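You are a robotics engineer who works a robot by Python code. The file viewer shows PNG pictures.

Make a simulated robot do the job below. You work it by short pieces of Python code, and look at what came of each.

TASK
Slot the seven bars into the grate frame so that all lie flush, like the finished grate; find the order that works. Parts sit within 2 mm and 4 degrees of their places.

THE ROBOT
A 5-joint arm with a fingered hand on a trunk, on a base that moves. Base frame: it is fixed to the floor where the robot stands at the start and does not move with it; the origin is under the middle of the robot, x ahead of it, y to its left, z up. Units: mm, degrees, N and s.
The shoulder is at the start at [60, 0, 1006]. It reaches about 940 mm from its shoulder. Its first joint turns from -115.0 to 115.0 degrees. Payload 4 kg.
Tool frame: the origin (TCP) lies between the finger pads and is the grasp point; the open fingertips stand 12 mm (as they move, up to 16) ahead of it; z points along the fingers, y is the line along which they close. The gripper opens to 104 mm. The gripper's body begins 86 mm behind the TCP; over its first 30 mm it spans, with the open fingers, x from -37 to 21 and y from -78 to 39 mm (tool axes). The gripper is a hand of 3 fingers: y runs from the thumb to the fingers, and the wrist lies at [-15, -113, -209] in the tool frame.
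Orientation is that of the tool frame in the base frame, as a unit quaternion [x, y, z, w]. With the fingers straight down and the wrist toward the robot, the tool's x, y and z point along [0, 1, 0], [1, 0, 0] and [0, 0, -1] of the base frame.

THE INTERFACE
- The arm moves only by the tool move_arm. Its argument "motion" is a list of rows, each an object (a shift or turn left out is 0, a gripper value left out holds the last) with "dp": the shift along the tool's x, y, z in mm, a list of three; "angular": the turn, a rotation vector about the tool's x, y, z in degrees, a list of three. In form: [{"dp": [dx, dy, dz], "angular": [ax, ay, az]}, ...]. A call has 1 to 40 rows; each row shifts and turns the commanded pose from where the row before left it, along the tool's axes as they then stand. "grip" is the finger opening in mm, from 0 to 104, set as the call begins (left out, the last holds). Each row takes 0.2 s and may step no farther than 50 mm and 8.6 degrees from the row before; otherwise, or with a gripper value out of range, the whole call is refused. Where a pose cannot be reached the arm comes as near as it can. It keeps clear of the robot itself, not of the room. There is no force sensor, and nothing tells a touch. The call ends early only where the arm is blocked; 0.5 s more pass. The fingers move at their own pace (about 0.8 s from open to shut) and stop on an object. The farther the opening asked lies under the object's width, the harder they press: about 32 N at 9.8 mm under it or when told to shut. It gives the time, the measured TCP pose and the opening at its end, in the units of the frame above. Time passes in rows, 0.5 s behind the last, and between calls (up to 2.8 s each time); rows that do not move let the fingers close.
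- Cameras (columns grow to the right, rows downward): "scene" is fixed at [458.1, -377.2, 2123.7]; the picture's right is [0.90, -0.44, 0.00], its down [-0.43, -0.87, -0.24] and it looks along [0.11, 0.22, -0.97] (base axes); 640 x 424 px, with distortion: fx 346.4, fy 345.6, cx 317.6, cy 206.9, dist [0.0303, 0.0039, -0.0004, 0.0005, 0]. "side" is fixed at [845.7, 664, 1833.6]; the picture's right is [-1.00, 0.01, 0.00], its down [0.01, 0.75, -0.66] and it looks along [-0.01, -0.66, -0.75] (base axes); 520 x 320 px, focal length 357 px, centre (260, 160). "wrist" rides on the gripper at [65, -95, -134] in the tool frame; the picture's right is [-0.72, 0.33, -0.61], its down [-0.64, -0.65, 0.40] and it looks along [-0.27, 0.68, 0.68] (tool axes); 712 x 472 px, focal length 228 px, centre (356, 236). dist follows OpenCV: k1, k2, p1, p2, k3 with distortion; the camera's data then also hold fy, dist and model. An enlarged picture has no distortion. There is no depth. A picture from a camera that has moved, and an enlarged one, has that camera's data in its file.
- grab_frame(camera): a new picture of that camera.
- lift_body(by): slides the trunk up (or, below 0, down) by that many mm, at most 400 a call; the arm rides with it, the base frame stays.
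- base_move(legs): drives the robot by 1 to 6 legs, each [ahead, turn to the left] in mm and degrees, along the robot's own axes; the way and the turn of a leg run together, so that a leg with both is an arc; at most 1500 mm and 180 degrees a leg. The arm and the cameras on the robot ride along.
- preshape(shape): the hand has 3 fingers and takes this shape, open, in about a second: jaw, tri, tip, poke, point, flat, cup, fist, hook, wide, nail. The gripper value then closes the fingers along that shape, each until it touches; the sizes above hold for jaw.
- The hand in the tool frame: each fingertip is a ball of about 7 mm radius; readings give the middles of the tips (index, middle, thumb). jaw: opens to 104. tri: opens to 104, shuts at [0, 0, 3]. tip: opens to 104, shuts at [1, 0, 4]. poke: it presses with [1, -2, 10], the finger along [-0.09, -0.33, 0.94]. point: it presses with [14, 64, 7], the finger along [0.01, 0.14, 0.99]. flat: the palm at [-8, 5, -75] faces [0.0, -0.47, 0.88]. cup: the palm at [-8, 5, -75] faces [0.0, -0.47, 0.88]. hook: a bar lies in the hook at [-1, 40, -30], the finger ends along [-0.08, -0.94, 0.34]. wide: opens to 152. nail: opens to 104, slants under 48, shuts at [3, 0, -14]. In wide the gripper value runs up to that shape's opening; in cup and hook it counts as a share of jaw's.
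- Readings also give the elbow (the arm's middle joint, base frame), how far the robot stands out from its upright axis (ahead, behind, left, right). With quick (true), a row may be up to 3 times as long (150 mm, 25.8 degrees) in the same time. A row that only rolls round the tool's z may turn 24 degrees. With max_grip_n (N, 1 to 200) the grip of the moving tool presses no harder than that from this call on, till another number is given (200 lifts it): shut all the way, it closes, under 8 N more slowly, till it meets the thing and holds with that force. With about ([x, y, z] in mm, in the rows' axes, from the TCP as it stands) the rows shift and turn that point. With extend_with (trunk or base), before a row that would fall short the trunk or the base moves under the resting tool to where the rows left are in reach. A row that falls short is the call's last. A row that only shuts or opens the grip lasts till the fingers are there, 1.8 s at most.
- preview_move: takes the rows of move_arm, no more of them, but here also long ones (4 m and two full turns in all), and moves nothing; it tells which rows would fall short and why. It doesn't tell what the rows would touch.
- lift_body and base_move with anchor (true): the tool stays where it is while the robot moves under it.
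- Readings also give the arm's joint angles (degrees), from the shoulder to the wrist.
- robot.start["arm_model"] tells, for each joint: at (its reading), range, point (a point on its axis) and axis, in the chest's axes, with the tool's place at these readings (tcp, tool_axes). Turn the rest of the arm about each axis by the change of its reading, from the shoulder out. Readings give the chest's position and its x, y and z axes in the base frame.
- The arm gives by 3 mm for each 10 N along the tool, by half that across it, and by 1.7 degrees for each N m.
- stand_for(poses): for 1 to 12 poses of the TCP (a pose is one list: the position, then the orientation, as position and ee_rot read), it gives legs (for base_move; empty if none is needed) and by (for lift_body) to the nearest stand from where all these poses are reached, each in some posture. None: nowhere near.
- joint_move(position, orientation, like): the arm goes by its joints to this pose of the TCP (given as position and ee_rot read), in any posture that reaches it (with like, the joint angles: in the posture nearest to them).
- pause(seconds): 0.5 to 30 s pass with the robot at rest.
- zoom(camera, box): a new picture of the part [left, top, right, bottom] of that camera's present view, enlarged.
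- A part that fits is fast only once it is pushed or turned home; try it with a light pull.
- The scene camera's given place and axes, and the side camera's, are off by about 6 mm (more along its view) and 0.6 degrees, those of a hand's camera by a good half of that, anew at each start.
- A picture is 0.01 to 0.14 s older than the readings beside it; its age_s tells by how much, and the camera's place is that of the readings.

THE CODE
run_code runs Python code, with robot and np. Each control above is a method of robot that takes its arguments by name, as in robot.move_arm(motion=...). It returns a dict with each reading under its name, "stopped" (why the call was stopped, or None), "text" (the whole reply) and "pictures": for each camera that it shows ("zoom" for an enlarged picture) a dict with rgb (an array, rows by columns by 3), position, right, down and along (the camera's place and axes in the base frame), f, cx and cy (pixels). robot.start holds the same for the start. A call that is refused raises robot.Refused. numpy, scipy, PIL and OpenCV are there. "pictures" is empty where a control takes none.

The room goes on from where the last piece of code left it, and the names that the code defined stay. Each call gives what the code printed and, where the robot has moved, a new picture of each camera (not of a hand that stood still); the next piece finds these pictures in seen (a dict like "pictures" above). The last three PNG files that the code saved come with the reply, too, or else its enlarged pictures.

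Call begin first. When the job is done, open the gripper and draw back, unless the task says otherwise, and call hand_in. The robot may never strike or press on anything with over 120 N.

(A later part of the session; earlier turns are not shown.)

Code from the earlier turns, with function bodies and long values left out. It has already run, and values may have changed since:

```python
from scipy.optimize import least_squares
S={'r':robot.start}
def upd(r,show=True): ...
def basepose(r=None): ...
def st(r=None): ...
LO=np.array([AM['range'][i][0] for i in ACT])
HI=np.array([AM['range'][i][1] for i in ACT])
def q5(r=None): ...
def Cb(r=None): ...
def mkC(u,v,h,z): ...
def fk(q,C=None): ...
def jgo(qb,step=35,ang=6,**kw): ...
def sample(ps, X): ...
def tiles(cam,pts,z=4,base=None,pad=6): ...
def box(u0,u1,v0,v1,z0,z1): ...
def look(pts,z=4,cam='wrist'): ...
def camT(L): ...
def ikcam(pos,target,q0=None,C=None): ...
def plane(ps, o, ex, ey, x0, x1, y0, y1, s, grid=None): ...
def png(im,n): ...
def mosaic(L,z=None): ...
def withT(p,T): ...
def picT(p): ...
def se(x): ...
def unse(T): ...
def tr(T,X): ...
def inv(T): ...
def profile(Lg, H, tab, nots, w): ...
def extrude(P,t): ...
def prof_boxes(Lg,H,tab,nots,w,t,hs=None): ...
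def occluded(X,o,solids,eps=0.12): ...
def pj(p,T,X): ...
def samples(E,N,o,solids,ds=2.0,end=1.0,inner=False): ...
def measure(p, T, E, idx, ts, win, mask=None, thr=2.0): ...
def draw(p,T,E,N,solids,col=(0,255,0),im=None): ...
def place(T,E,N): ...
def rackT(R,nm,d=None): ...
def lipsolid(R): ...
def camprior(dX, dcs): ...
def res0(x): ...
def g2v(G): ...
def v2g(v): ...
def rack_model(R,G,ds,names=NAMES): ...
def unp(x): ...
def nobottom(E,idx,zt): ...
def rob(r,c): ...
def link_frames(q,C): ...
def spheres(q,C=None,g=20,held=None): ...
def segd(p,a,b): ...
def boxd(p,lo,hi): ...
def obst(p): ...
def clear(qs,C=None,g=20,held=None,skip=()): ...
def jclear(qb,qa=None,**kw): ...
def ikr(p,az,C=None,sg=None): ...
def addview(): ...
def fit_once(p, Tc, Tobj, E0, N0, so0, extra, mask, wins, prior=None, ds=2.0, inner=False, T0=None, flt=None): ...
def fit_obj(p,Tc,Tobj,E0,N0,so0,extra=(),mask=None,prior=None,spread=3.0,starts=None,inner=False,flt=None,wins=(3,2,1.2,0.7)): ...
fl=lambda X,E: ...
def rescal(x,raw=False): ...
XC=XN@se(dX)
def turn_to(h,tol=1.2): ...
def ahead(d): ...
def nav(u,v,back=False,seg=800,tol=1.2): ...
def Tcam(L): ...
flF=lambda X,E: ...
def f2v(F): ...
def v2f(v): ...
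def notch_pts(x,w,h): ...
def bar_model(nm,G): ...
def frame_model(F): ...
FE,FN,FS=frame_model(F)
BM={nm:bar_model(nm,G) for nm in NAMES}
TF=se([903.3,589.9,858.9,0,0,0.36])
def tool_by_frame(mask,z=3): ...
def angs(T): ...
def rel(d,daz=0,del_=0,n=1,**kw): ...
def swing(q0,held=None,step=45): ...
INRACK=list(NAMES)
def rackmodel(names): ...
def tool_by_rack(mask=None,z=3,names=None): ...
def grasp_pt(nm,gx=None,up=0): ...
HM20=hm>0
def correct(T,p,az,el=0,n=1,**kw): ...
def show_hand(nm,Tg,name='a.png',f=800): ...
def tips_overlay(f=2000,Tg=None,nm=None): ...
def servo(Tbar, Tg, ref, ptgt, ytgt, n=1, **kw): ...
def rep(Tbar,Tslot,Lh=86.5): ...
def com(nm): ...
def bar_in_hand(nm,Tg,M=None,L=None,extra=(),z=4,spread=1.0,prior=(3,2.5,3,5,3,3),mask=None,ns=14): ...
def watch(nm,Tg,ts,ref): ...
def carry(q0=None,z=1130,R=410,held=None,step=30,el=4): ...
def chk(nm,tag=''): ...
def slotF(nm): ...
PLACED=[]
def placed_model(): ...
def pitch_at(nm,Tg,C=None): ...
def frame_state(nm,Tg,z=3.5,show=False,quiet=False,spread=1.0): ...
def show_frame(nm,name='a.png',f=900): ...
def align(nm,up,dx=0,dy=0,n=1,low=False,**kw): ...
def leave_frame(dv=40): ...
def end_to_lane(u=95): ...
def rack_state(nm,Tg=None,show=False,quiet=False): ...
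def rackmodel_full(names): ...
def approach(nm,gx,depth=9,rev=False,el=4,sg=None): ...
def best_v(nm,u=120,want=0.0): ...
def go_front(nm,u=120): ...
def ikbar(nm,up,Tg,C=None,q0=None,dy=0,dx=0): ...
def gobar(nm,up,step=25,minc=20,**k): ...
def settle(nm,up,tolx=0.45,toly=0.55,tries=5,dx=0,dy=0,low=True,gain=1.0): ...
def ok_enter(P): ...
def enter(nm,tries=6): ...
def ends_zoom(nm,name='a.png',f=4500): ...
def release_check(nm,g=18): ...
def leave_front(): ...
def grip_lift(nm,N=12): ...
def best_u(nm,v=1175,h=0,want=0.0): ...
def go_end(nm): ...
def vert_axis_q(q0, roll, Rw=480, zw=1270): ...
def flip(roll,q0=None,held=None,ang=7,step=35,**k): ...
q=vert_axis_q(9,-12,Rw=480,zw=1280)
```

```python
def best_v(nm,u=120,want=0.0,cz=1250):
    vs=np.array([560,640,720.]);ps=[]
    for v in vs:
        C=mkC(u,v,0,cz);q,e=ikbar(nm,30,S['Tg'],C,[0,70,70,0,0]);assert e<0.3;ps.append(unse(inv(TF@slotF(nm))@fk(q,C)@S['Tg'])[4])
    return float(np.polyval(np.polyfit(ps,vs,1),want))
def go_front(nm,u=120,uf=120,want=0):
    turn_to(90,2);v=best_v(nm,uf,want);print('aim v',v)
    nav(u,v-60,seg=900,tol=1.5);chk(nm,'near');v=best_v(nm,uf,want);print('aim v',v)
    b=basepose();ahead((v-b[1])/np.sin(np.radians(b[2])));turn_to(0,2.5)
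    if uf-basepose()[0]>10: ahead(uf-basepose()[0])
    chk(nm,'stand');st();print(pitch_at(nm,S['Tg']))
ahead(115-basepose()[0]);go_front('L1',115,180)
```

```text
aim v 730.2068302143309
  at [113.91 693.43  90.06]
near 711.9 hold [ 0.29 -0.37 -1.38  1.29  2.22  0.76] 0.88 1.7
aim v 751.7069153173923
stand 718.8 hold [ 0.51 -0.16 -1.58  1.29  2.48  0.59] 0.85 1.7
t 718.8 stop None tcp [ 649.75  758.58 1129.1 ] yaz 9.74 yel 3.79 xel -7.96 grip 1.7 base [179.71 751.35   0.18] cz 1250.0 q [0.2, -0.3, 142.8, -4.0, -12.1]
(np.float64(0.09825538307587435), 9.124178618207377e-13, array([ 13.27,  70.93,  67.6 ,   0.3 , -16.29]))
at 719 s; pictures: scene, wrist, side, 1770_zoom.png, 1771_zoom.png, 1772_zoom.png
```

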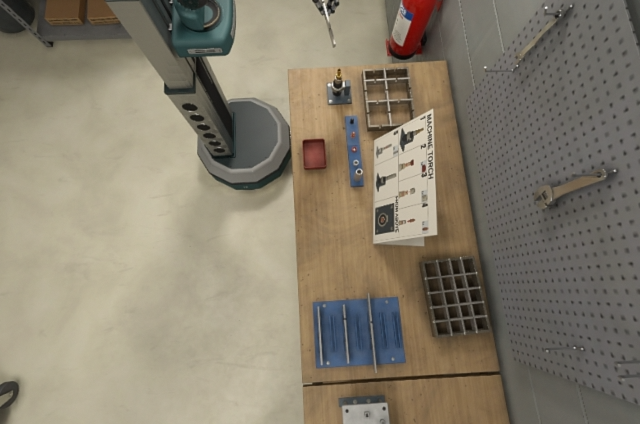

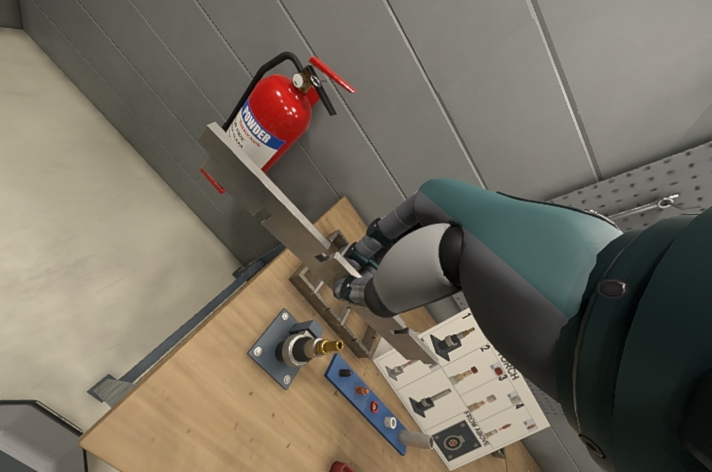

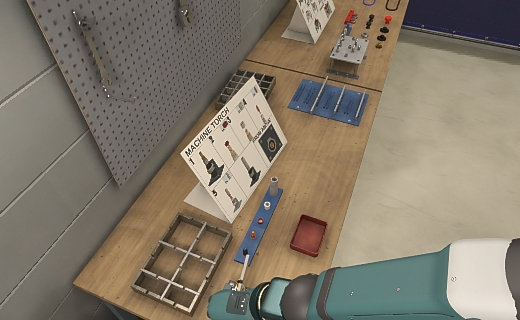

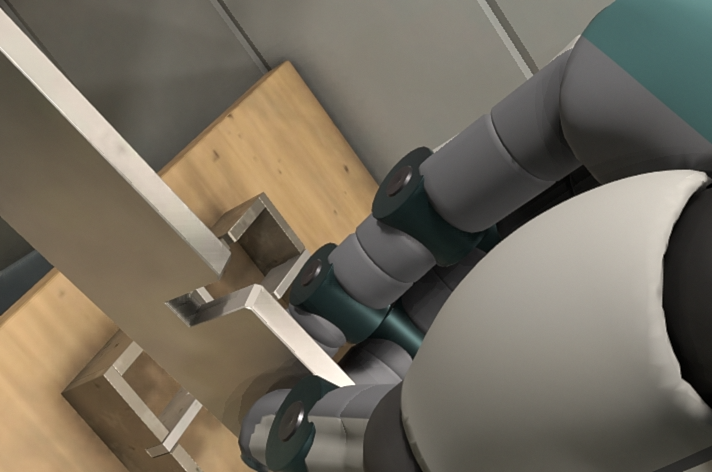

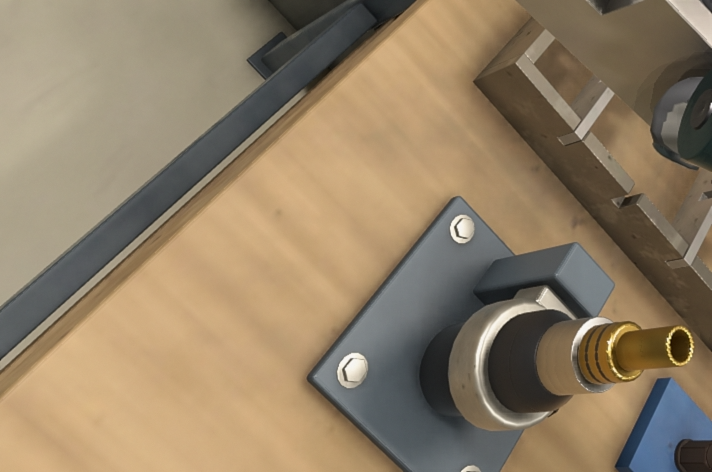

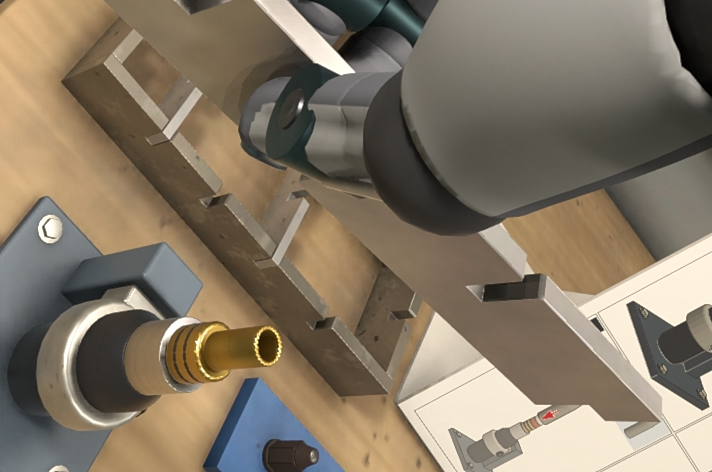

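```python
q,e=ikbar('L1',0,S['Tg']);print(clear([q]))
gobar('L1',235,dx=-25);gobar('L1',150,dx=-12);gobar('L1',65,step=20,minc=15)
frame_state('L1',S['Tg'],show=True);
```

```text
{'bench': (13, 'hand0'), 'torch': (68, 'fore'), 'parts': (113, 'hand10'), 'sign': (141, 'hand10')}
235 [ 11.5   47.18  76.04  15.96 -13.95] 0.0 {'sign': (74, 'bar'), 'torch': (123, 'bar'), 'wall': (147, 'bar'), 'bench': (215, 'bar')}
150 [ 12.29  55.96  75.02   8.1  -15.  ] 0.0 {'sign': (53, 'bar'), 'bench': (128, 'bar'), 'wall': (146, 'bar'), 'torch': (165, 'hand12')}
65 [ 13.15  66.43  70.21   2.26 -16.14] 0.0 {'bench': (42, 'bar'), 'sign': (51, 'bar'), 'torch': (114, 'fore'), 'parts': (139, 'hand6')}
t725.5 A [-5.    0.92 67.69] B [-5.13  1.48 59.82] rpy [-0.21  1.86  0.13] | frame 164 203 bar 345 0.9 | tool [ -0.16   2.74 -10.5 ] w 1.3
at 725 s; pictures: scene, wrist, side, a.png
```

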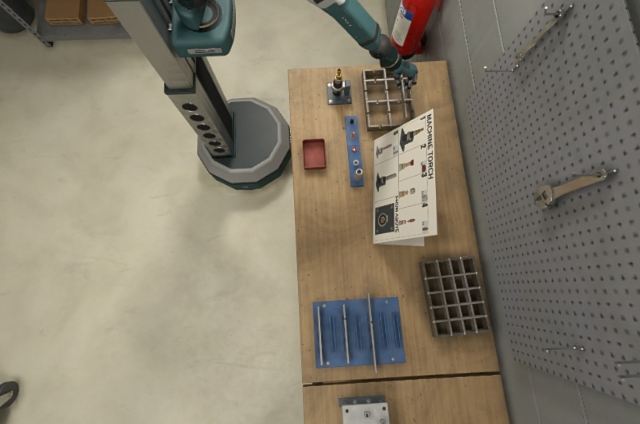

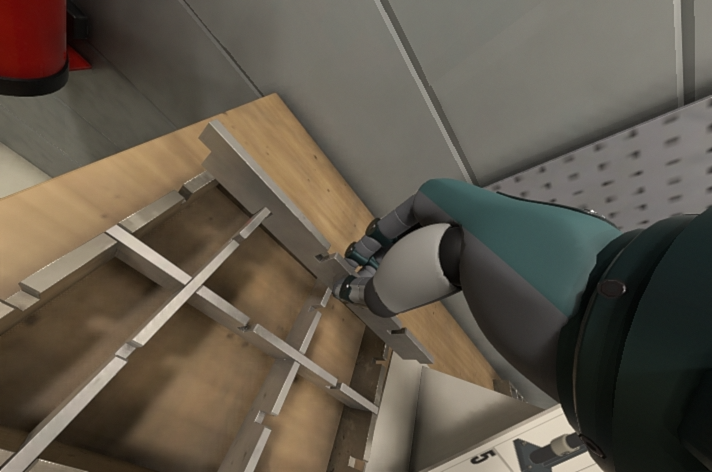

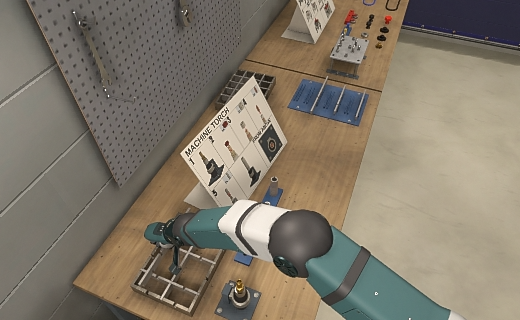

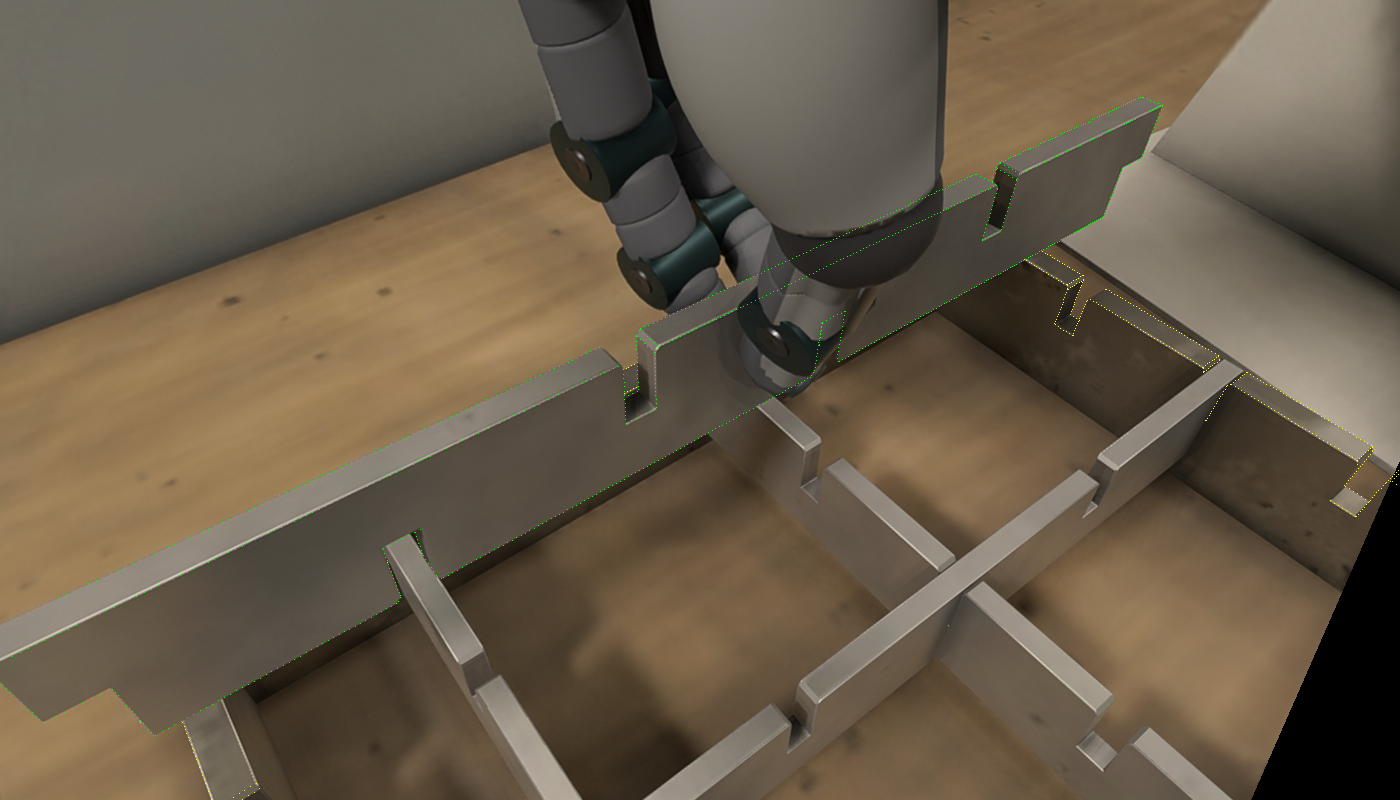

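```python
align('L1',42,n=2,low=True);frame_state('L1',S['Tg'])
E,N,so=placed_model();L=S['L'];ex=[(Tcam(L)@inv(XC)@S['Tg'],BM['L1'][2]+np.array([[-1,-1,-1],[1,1,1]]))]
r1=fit_obj(S['M'],Tcam(L),TF,E,N,so,extra=ex,mask=HM20,spread=1.5,prior=[2,2,2,.3,.3,.3]);print(unse(r1[0]),r1[1:])
Es=[FE]+[place(slotF(n),*BM[n][:2])[0] for n in PLACED];Ns=[FN]+[place(slotF(n),*BM[n][:2])[1] for n in PLACED]
r2=fit_obj(S['M'],Tcam(L),TF,np.concatenate(Es),np.concatenate(Ns),so,extra=ex,mask=HM20,spread=1.5,prior=[2,2,2,.3,.3,.3]);print(unse(r2[0]),r2[1:])
show_frame('L1',f=650)
```

```text
t726.3 A [ 0.35 -0.21 47.52] B [ 0.28 -0.1  41.74] rpy [0.04 1.36 0.03] | frame 254 282 bar 331 0.87 | tool [ -0.33   3.07 -10.69] w 1.3
[902.66 587.72 858.72  -0.03   0.13   0.32] (254.26997041585025, array([0.16, 0.13, 0.17, 0.11, 0.12, 0.07]), 282, 0.02737791921817857)
[902.28 587.75 858.85  -0.07  -0.01   0.29] (875.9098069260185, array([0.04, 0.03, 0.07, 0.04, 0.06, 0.02]), 1136, 0.062358987869648455)
at 726 s; pictures: scene, wrist, side, a.png
```

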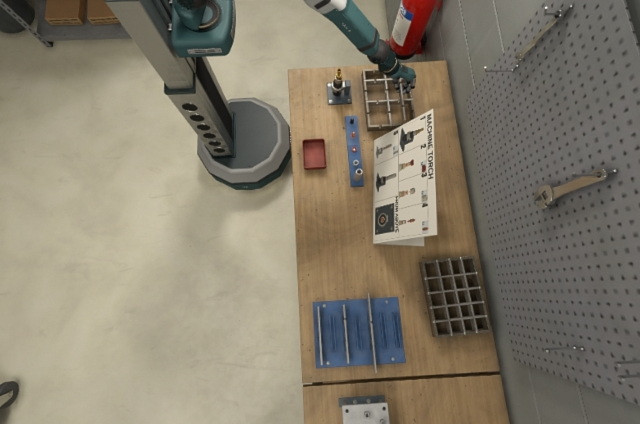

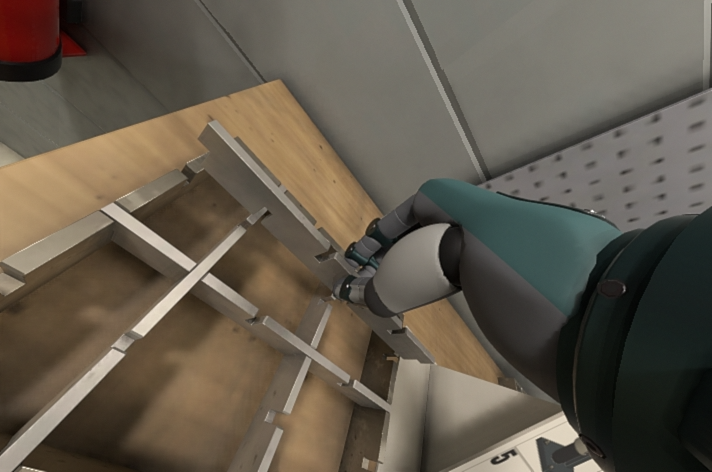

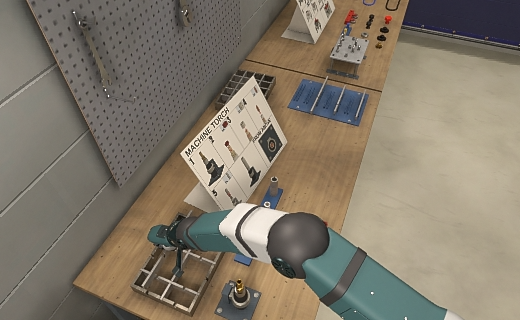

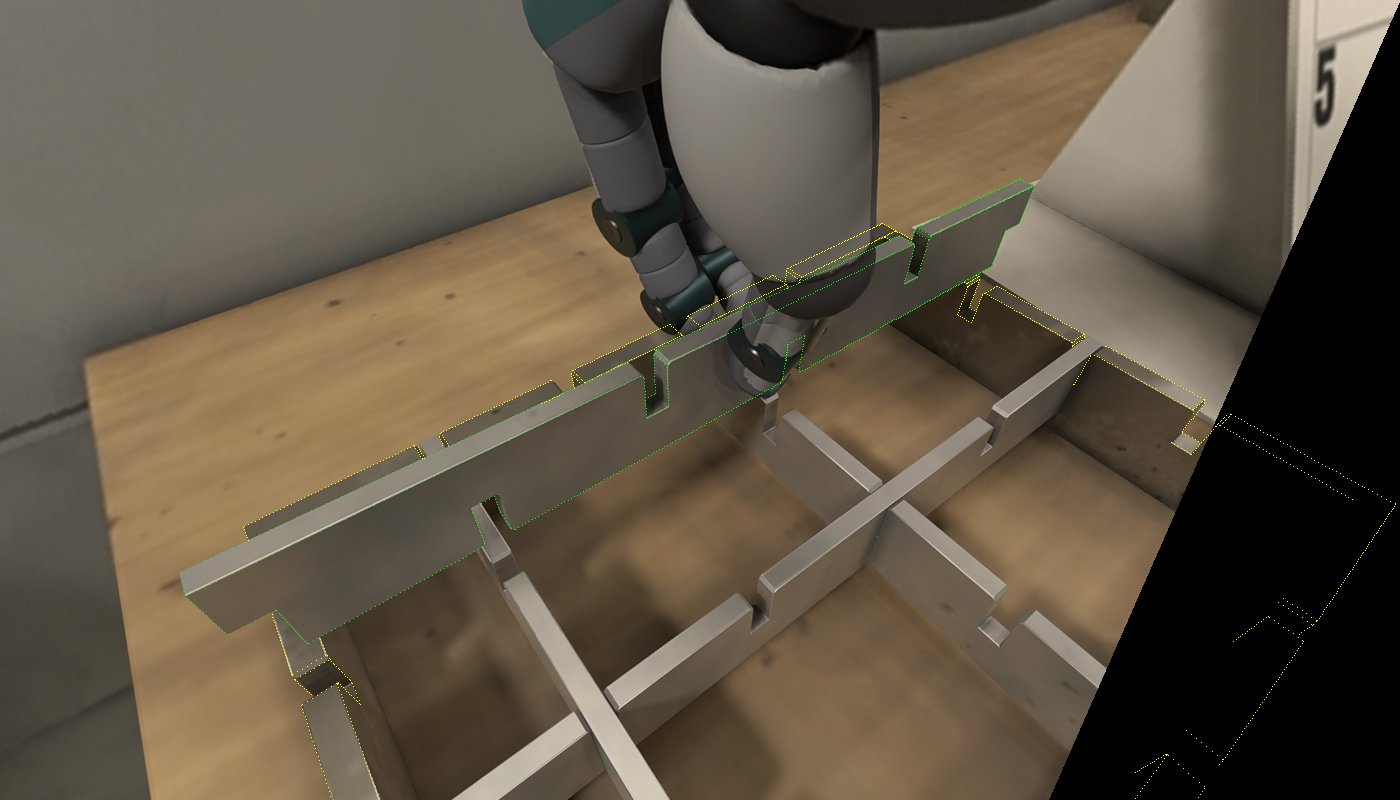

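```python
ok=enter('L1');print(ok)
if ok:
    align('L1',20,n=1);frame_state('L1',S['Tg'])
show_frame('L1',f=800)
```

```text
t727.0 A [-0.6 -0.7 38.8] B [-0.68 -0.53 32.71] rpy [-0.08  1.44  0.04] | frame 273 289 bar 341 0.89 | tool [ -0.3    3.   -10.64] w 1.3
t727.8 A [-0.75 -0.07 27.1 ] B [-0.83 -0.24 20.56] rpy [ 0.5   1.54 -0.05] | frame 275 289 bar 336 0.88 | tool [ -0.3    3.07 -10.66] w 1.3
True
t728.4 A [ 0.27 -1.16 22.74] B [ 0.16  0.22 15.53] rpy [-0.63  1.7   0.33] | frame 277 291 bar 331 0.88 | tool [ -0.3    2.48 -10.62] w 1.3
at 728 s; pictures: scene, wrist, side, a.png
```

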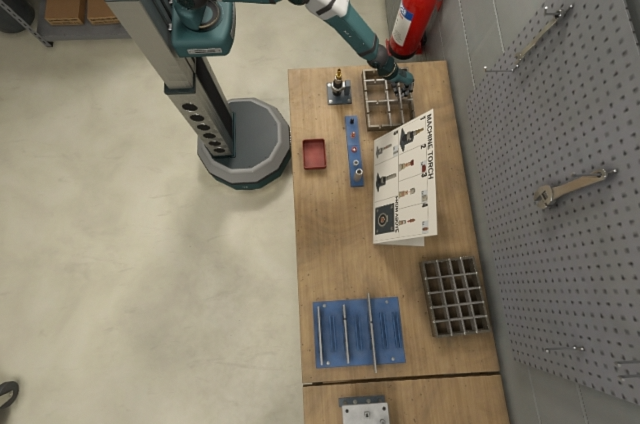

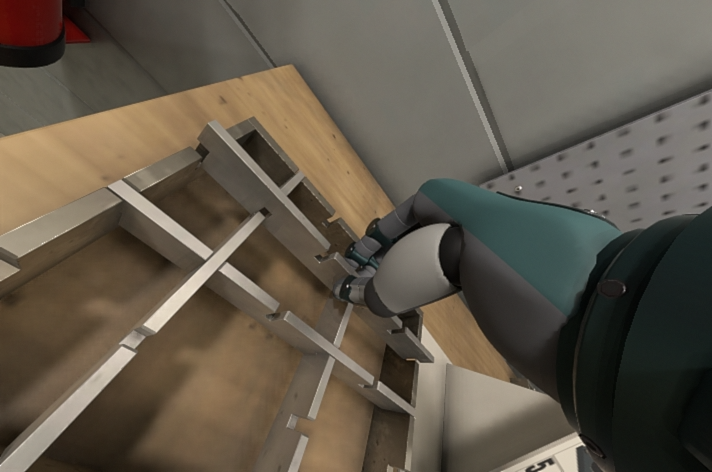

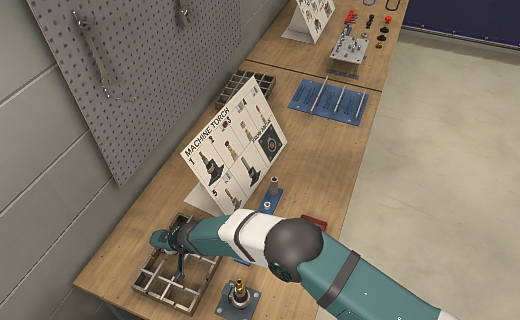

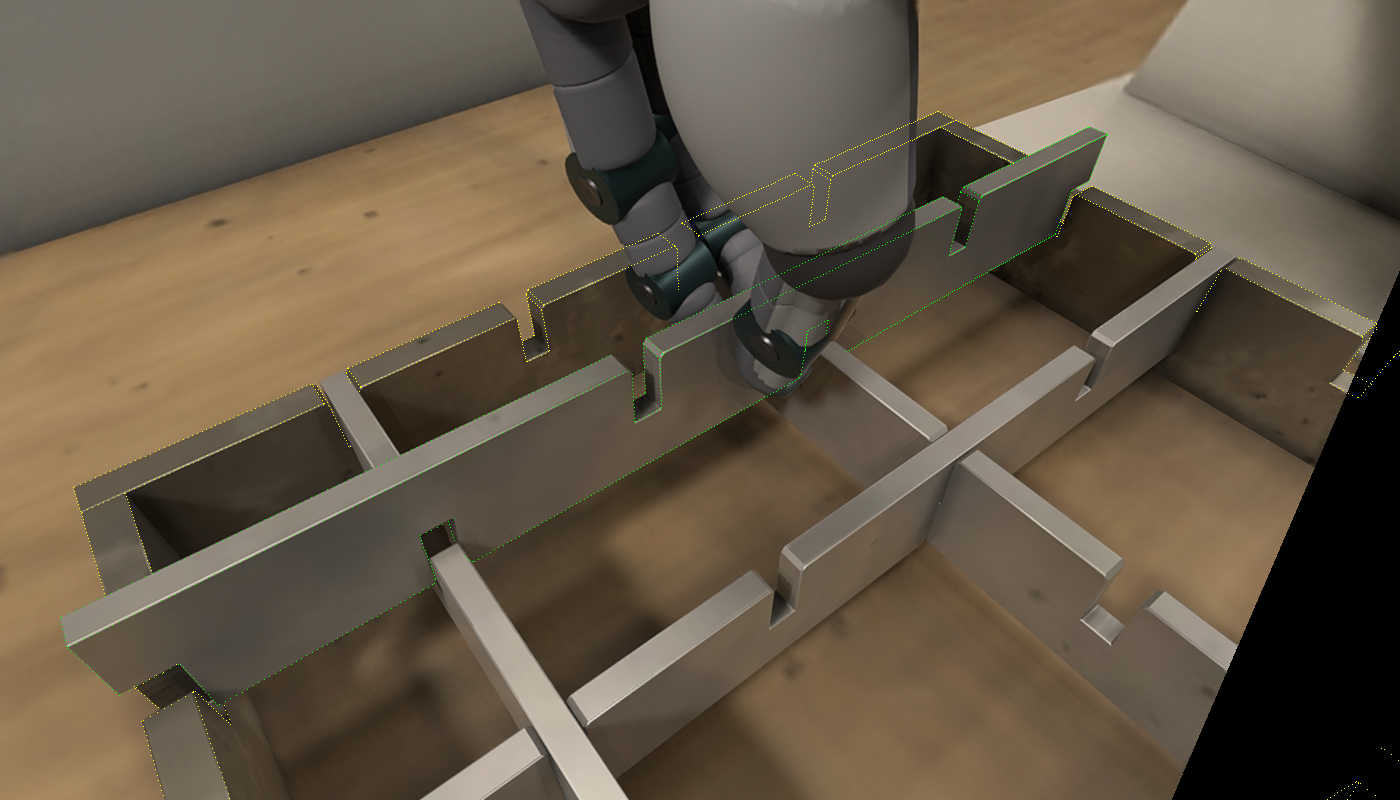

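```python
def nudge(nm,dz,gx=0.7,gy=0.7,ex=0,ey=0,daz=0,n=1):
    P=S['P'];Ts=TF@slotF(nm)
    d=Ts[:3,:3]@np.array([-gx*P[:,0].mean()+ex,-gy*P[:,1].mean()+ey,dz]);z0=S['Tt'][2,3]
    rel(d,daz,n=n);frame_state(nm,S['Tg']);print('   asked dz',dz,'got %.1f'%(S['Tt'][2,3]-z0),'tcp in bar',inv(S['Tg'])[:3,3])
nudge('L1',-4)
if S['P'][1,2]<13.5: nudge('L1',-3)
show_frame('L1',f=800)
```

```text
t729.0 A [ 0.39  1.26 16.75] B [ 0.38  0.49 14.49] rpy [-0.83  0.53 -0.18] | frame 283 296 bar 325 0.85 | tool [ -0.28   2.55 -10.66] w 1.3
   asked dz -4 got -3.6 tcp in bar [-1.75  0.51 -6.65]
at 729 s; pictures: scene, wrist, side, a.png
```

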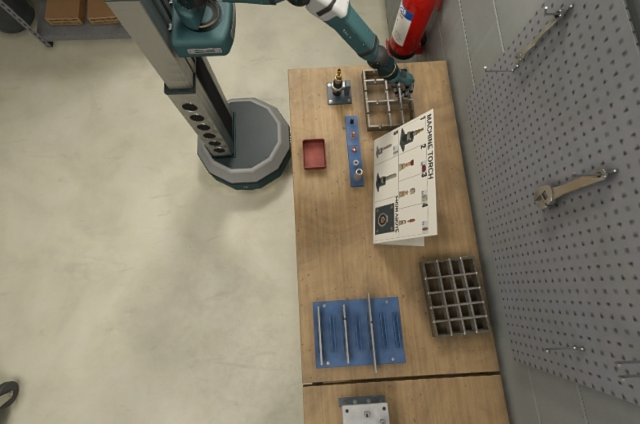

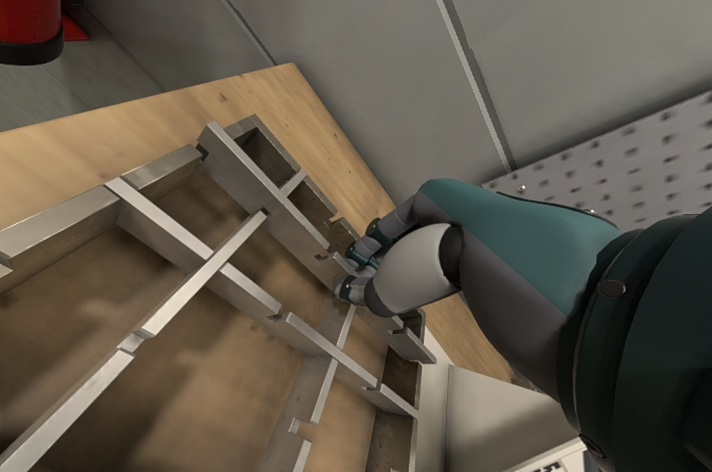

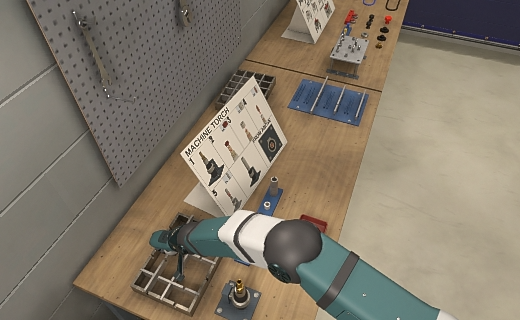

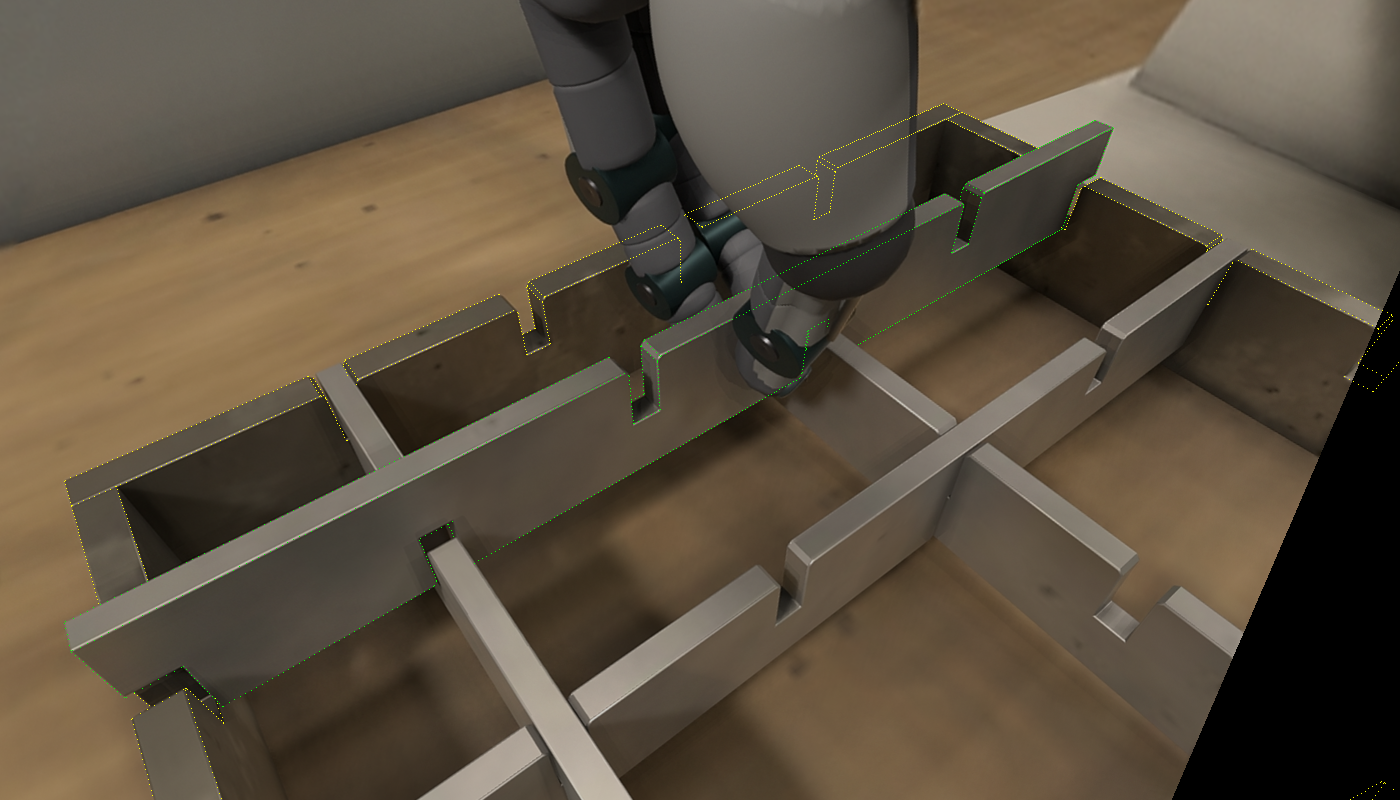

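```python
nudge('L1',-0.8,gx=1.0,gy=0.7);show_frame('L1',f=800)
```

```text
t729.4 A [ 0.49  0.4  15.34] B [ 0.49  0.39 14.06] rpy [-0.49  0.3  -0.  ] | frame 284 300 bar 325 0.86 | tool [ -0.29   2.58 -10.64] w 1.3
   asked dz -0.8 got -0.9 tcp in bar [-1.86  0.5  -6.66]
at 729 s; pictures: scene, wrist, side, a.png
```

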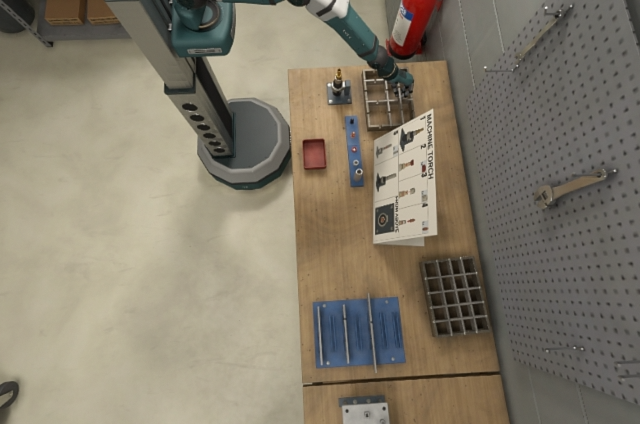

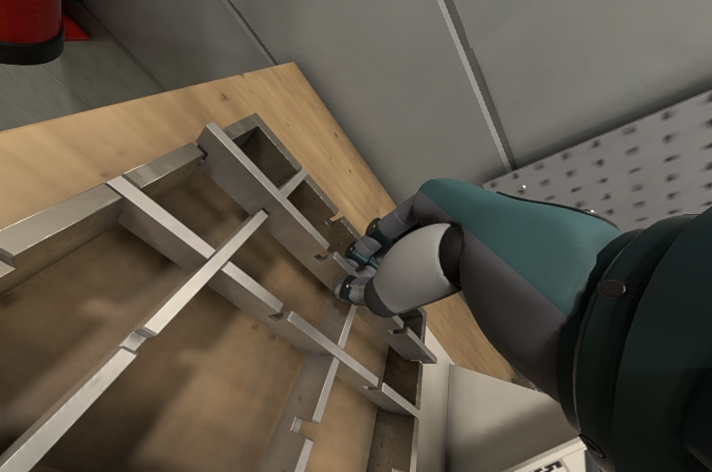

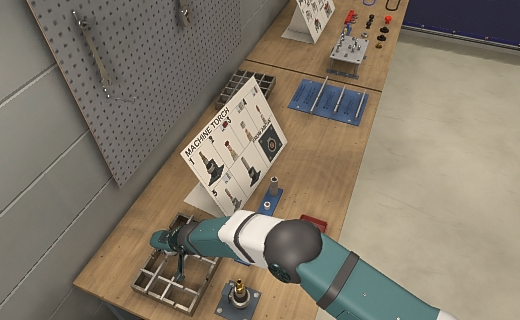

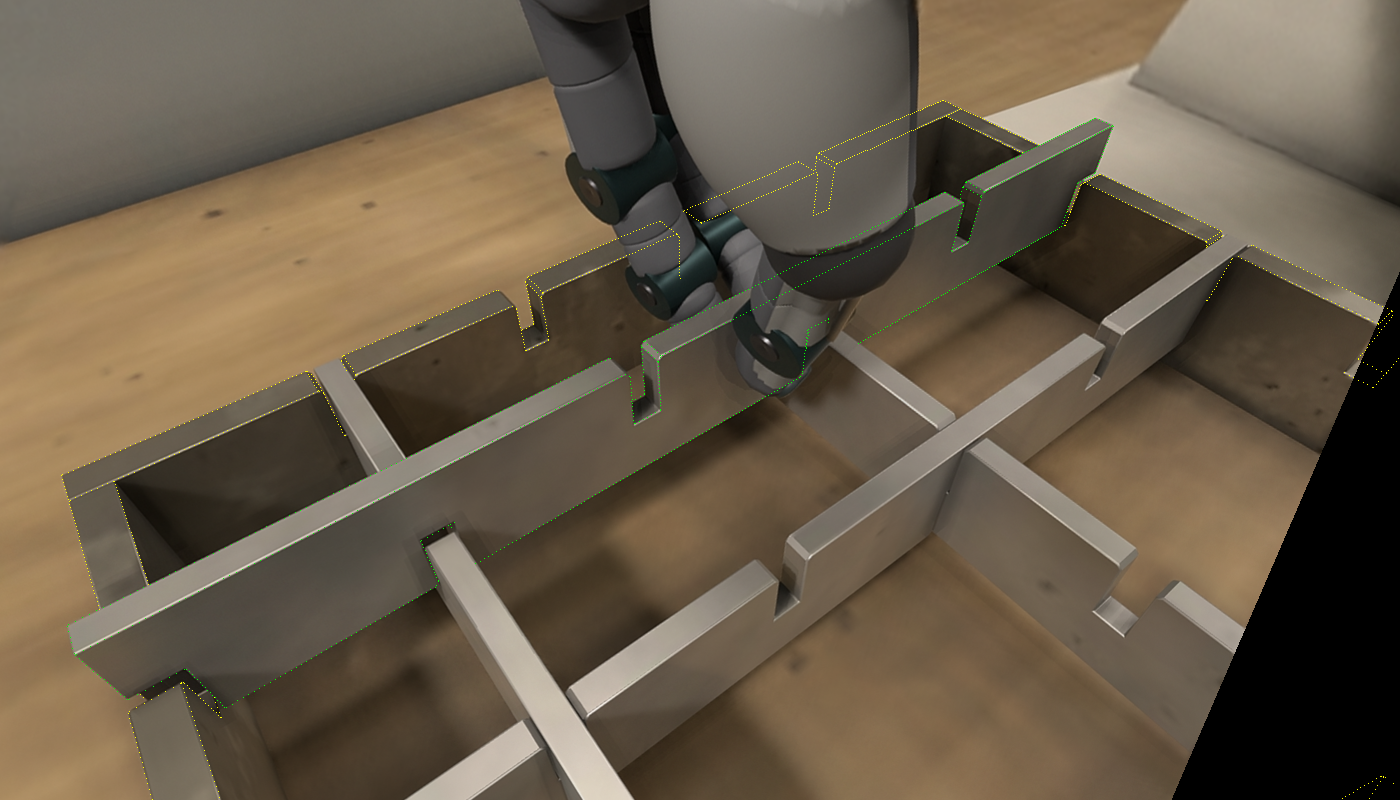

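```python
nudge('L1',-1.5,gx=1.0,gy=0.3)
if S['P'][:,2].mean()<13.8: nudge('L1',-5,gx=0.3,gy=0.3,n=2)
show_frame('L1',f=800)
```

```text
t729.7 A [ 0.55 -0.27 14.46] B [ 0.55  0.35 14.  ] rpy [-0.36  0.11  0.15] | frame 285 297 bar 325 0.87 | tool [ -0.28   2.67 -10.66] w 1.6
   asked dz -1.5 got -0.4 tcp in bar [-1.91  0.49 -6.61]
at 730 s; pictures: scene, wrist, side, a.png
```

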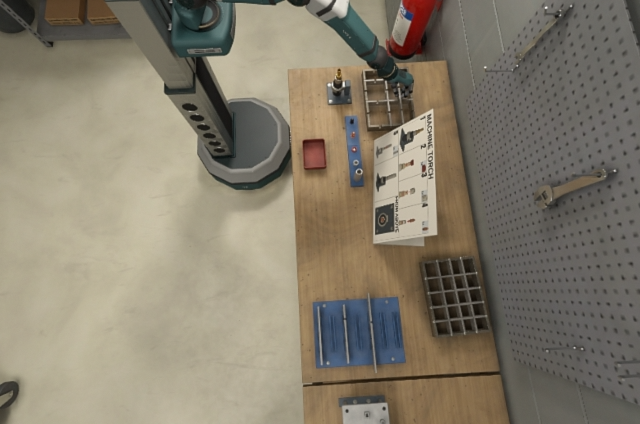

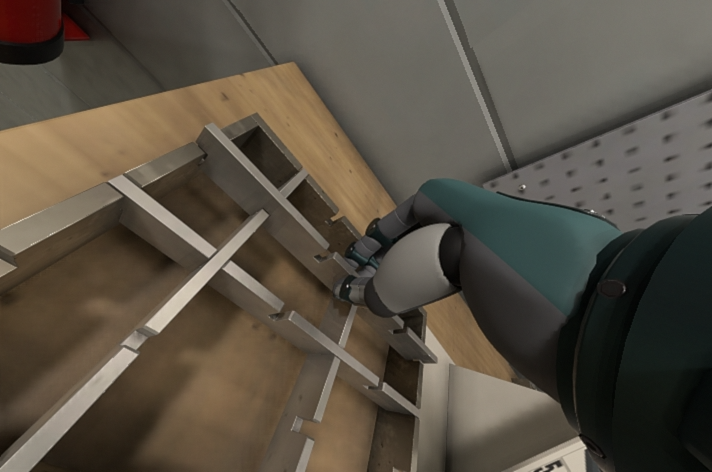

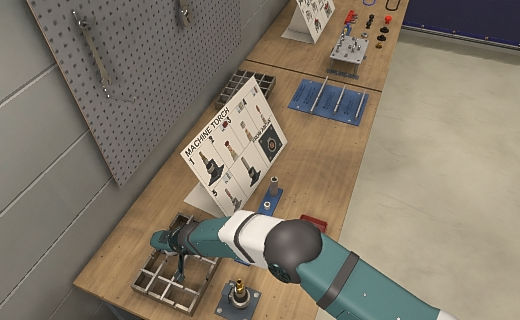

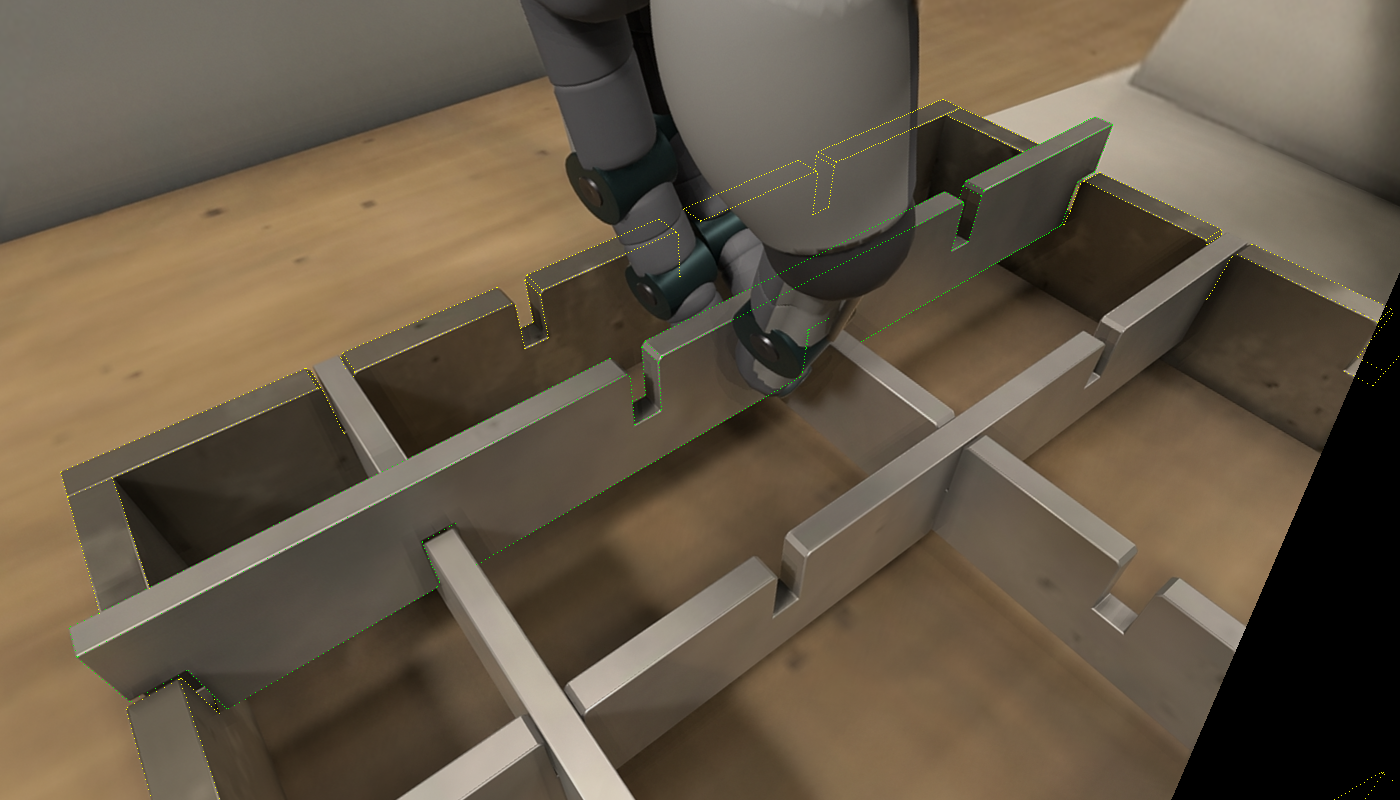

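```python
nudge('L1',2.5,gx=0.2,gy=0.0);show_frame('L1',f=800)
```

```text
t730.1 A [ 0.54 -0.66 14.62] B [ 0.54 -0.08 13.87] rpy [0.22 0.18 0.14] | frame 278 290 bar 320 0.88 | tool [ -0.26   2.58 -10.68] w 1.6
   asked dz 2.5 got 0.1 tcp in bar [-1.94  0.4  -6.57]
at 730 s; pictures: scene, wrist, side, a.png
```

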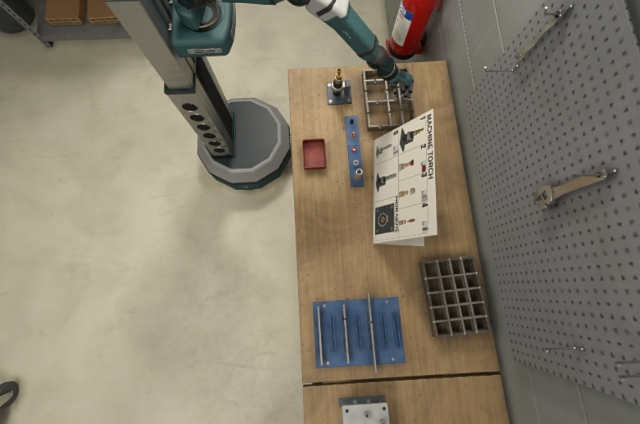

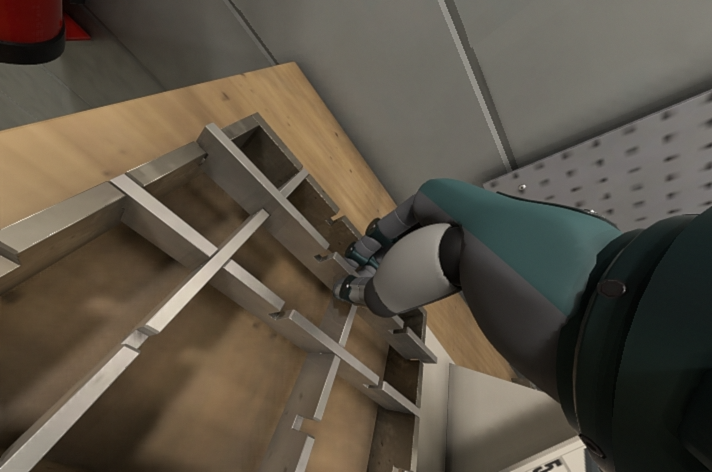

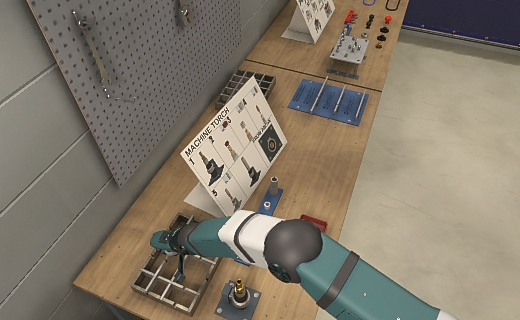

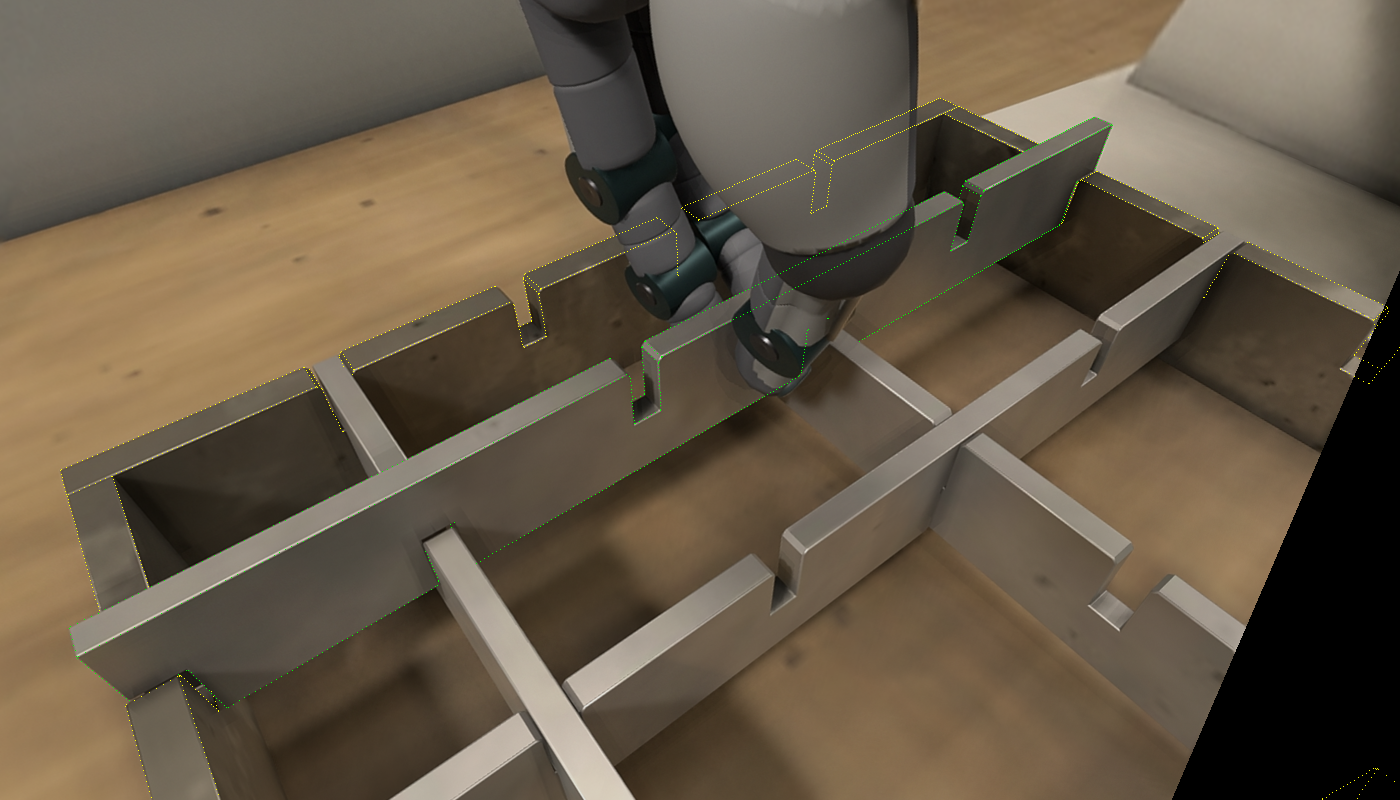

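```python
nudge('L1',1.2,gx=1.0,gy=0.3);ends_zoom('L1')
```

```text
t730.6 A [ 0.37 -0.86 18.59] B [ 0.31 -0.18 12.98] rpy [-0.39  1.32  0.16] | frame 275 287 bar 322 0.87 | tool [ -0.32   2.56 -10.63] w 1.1
   asked dz 1.2 got 1.6 tcp in bar [-2.1   0.4  -6.57]
at 731 s; pictures: scene, wrist, side, a.png
```

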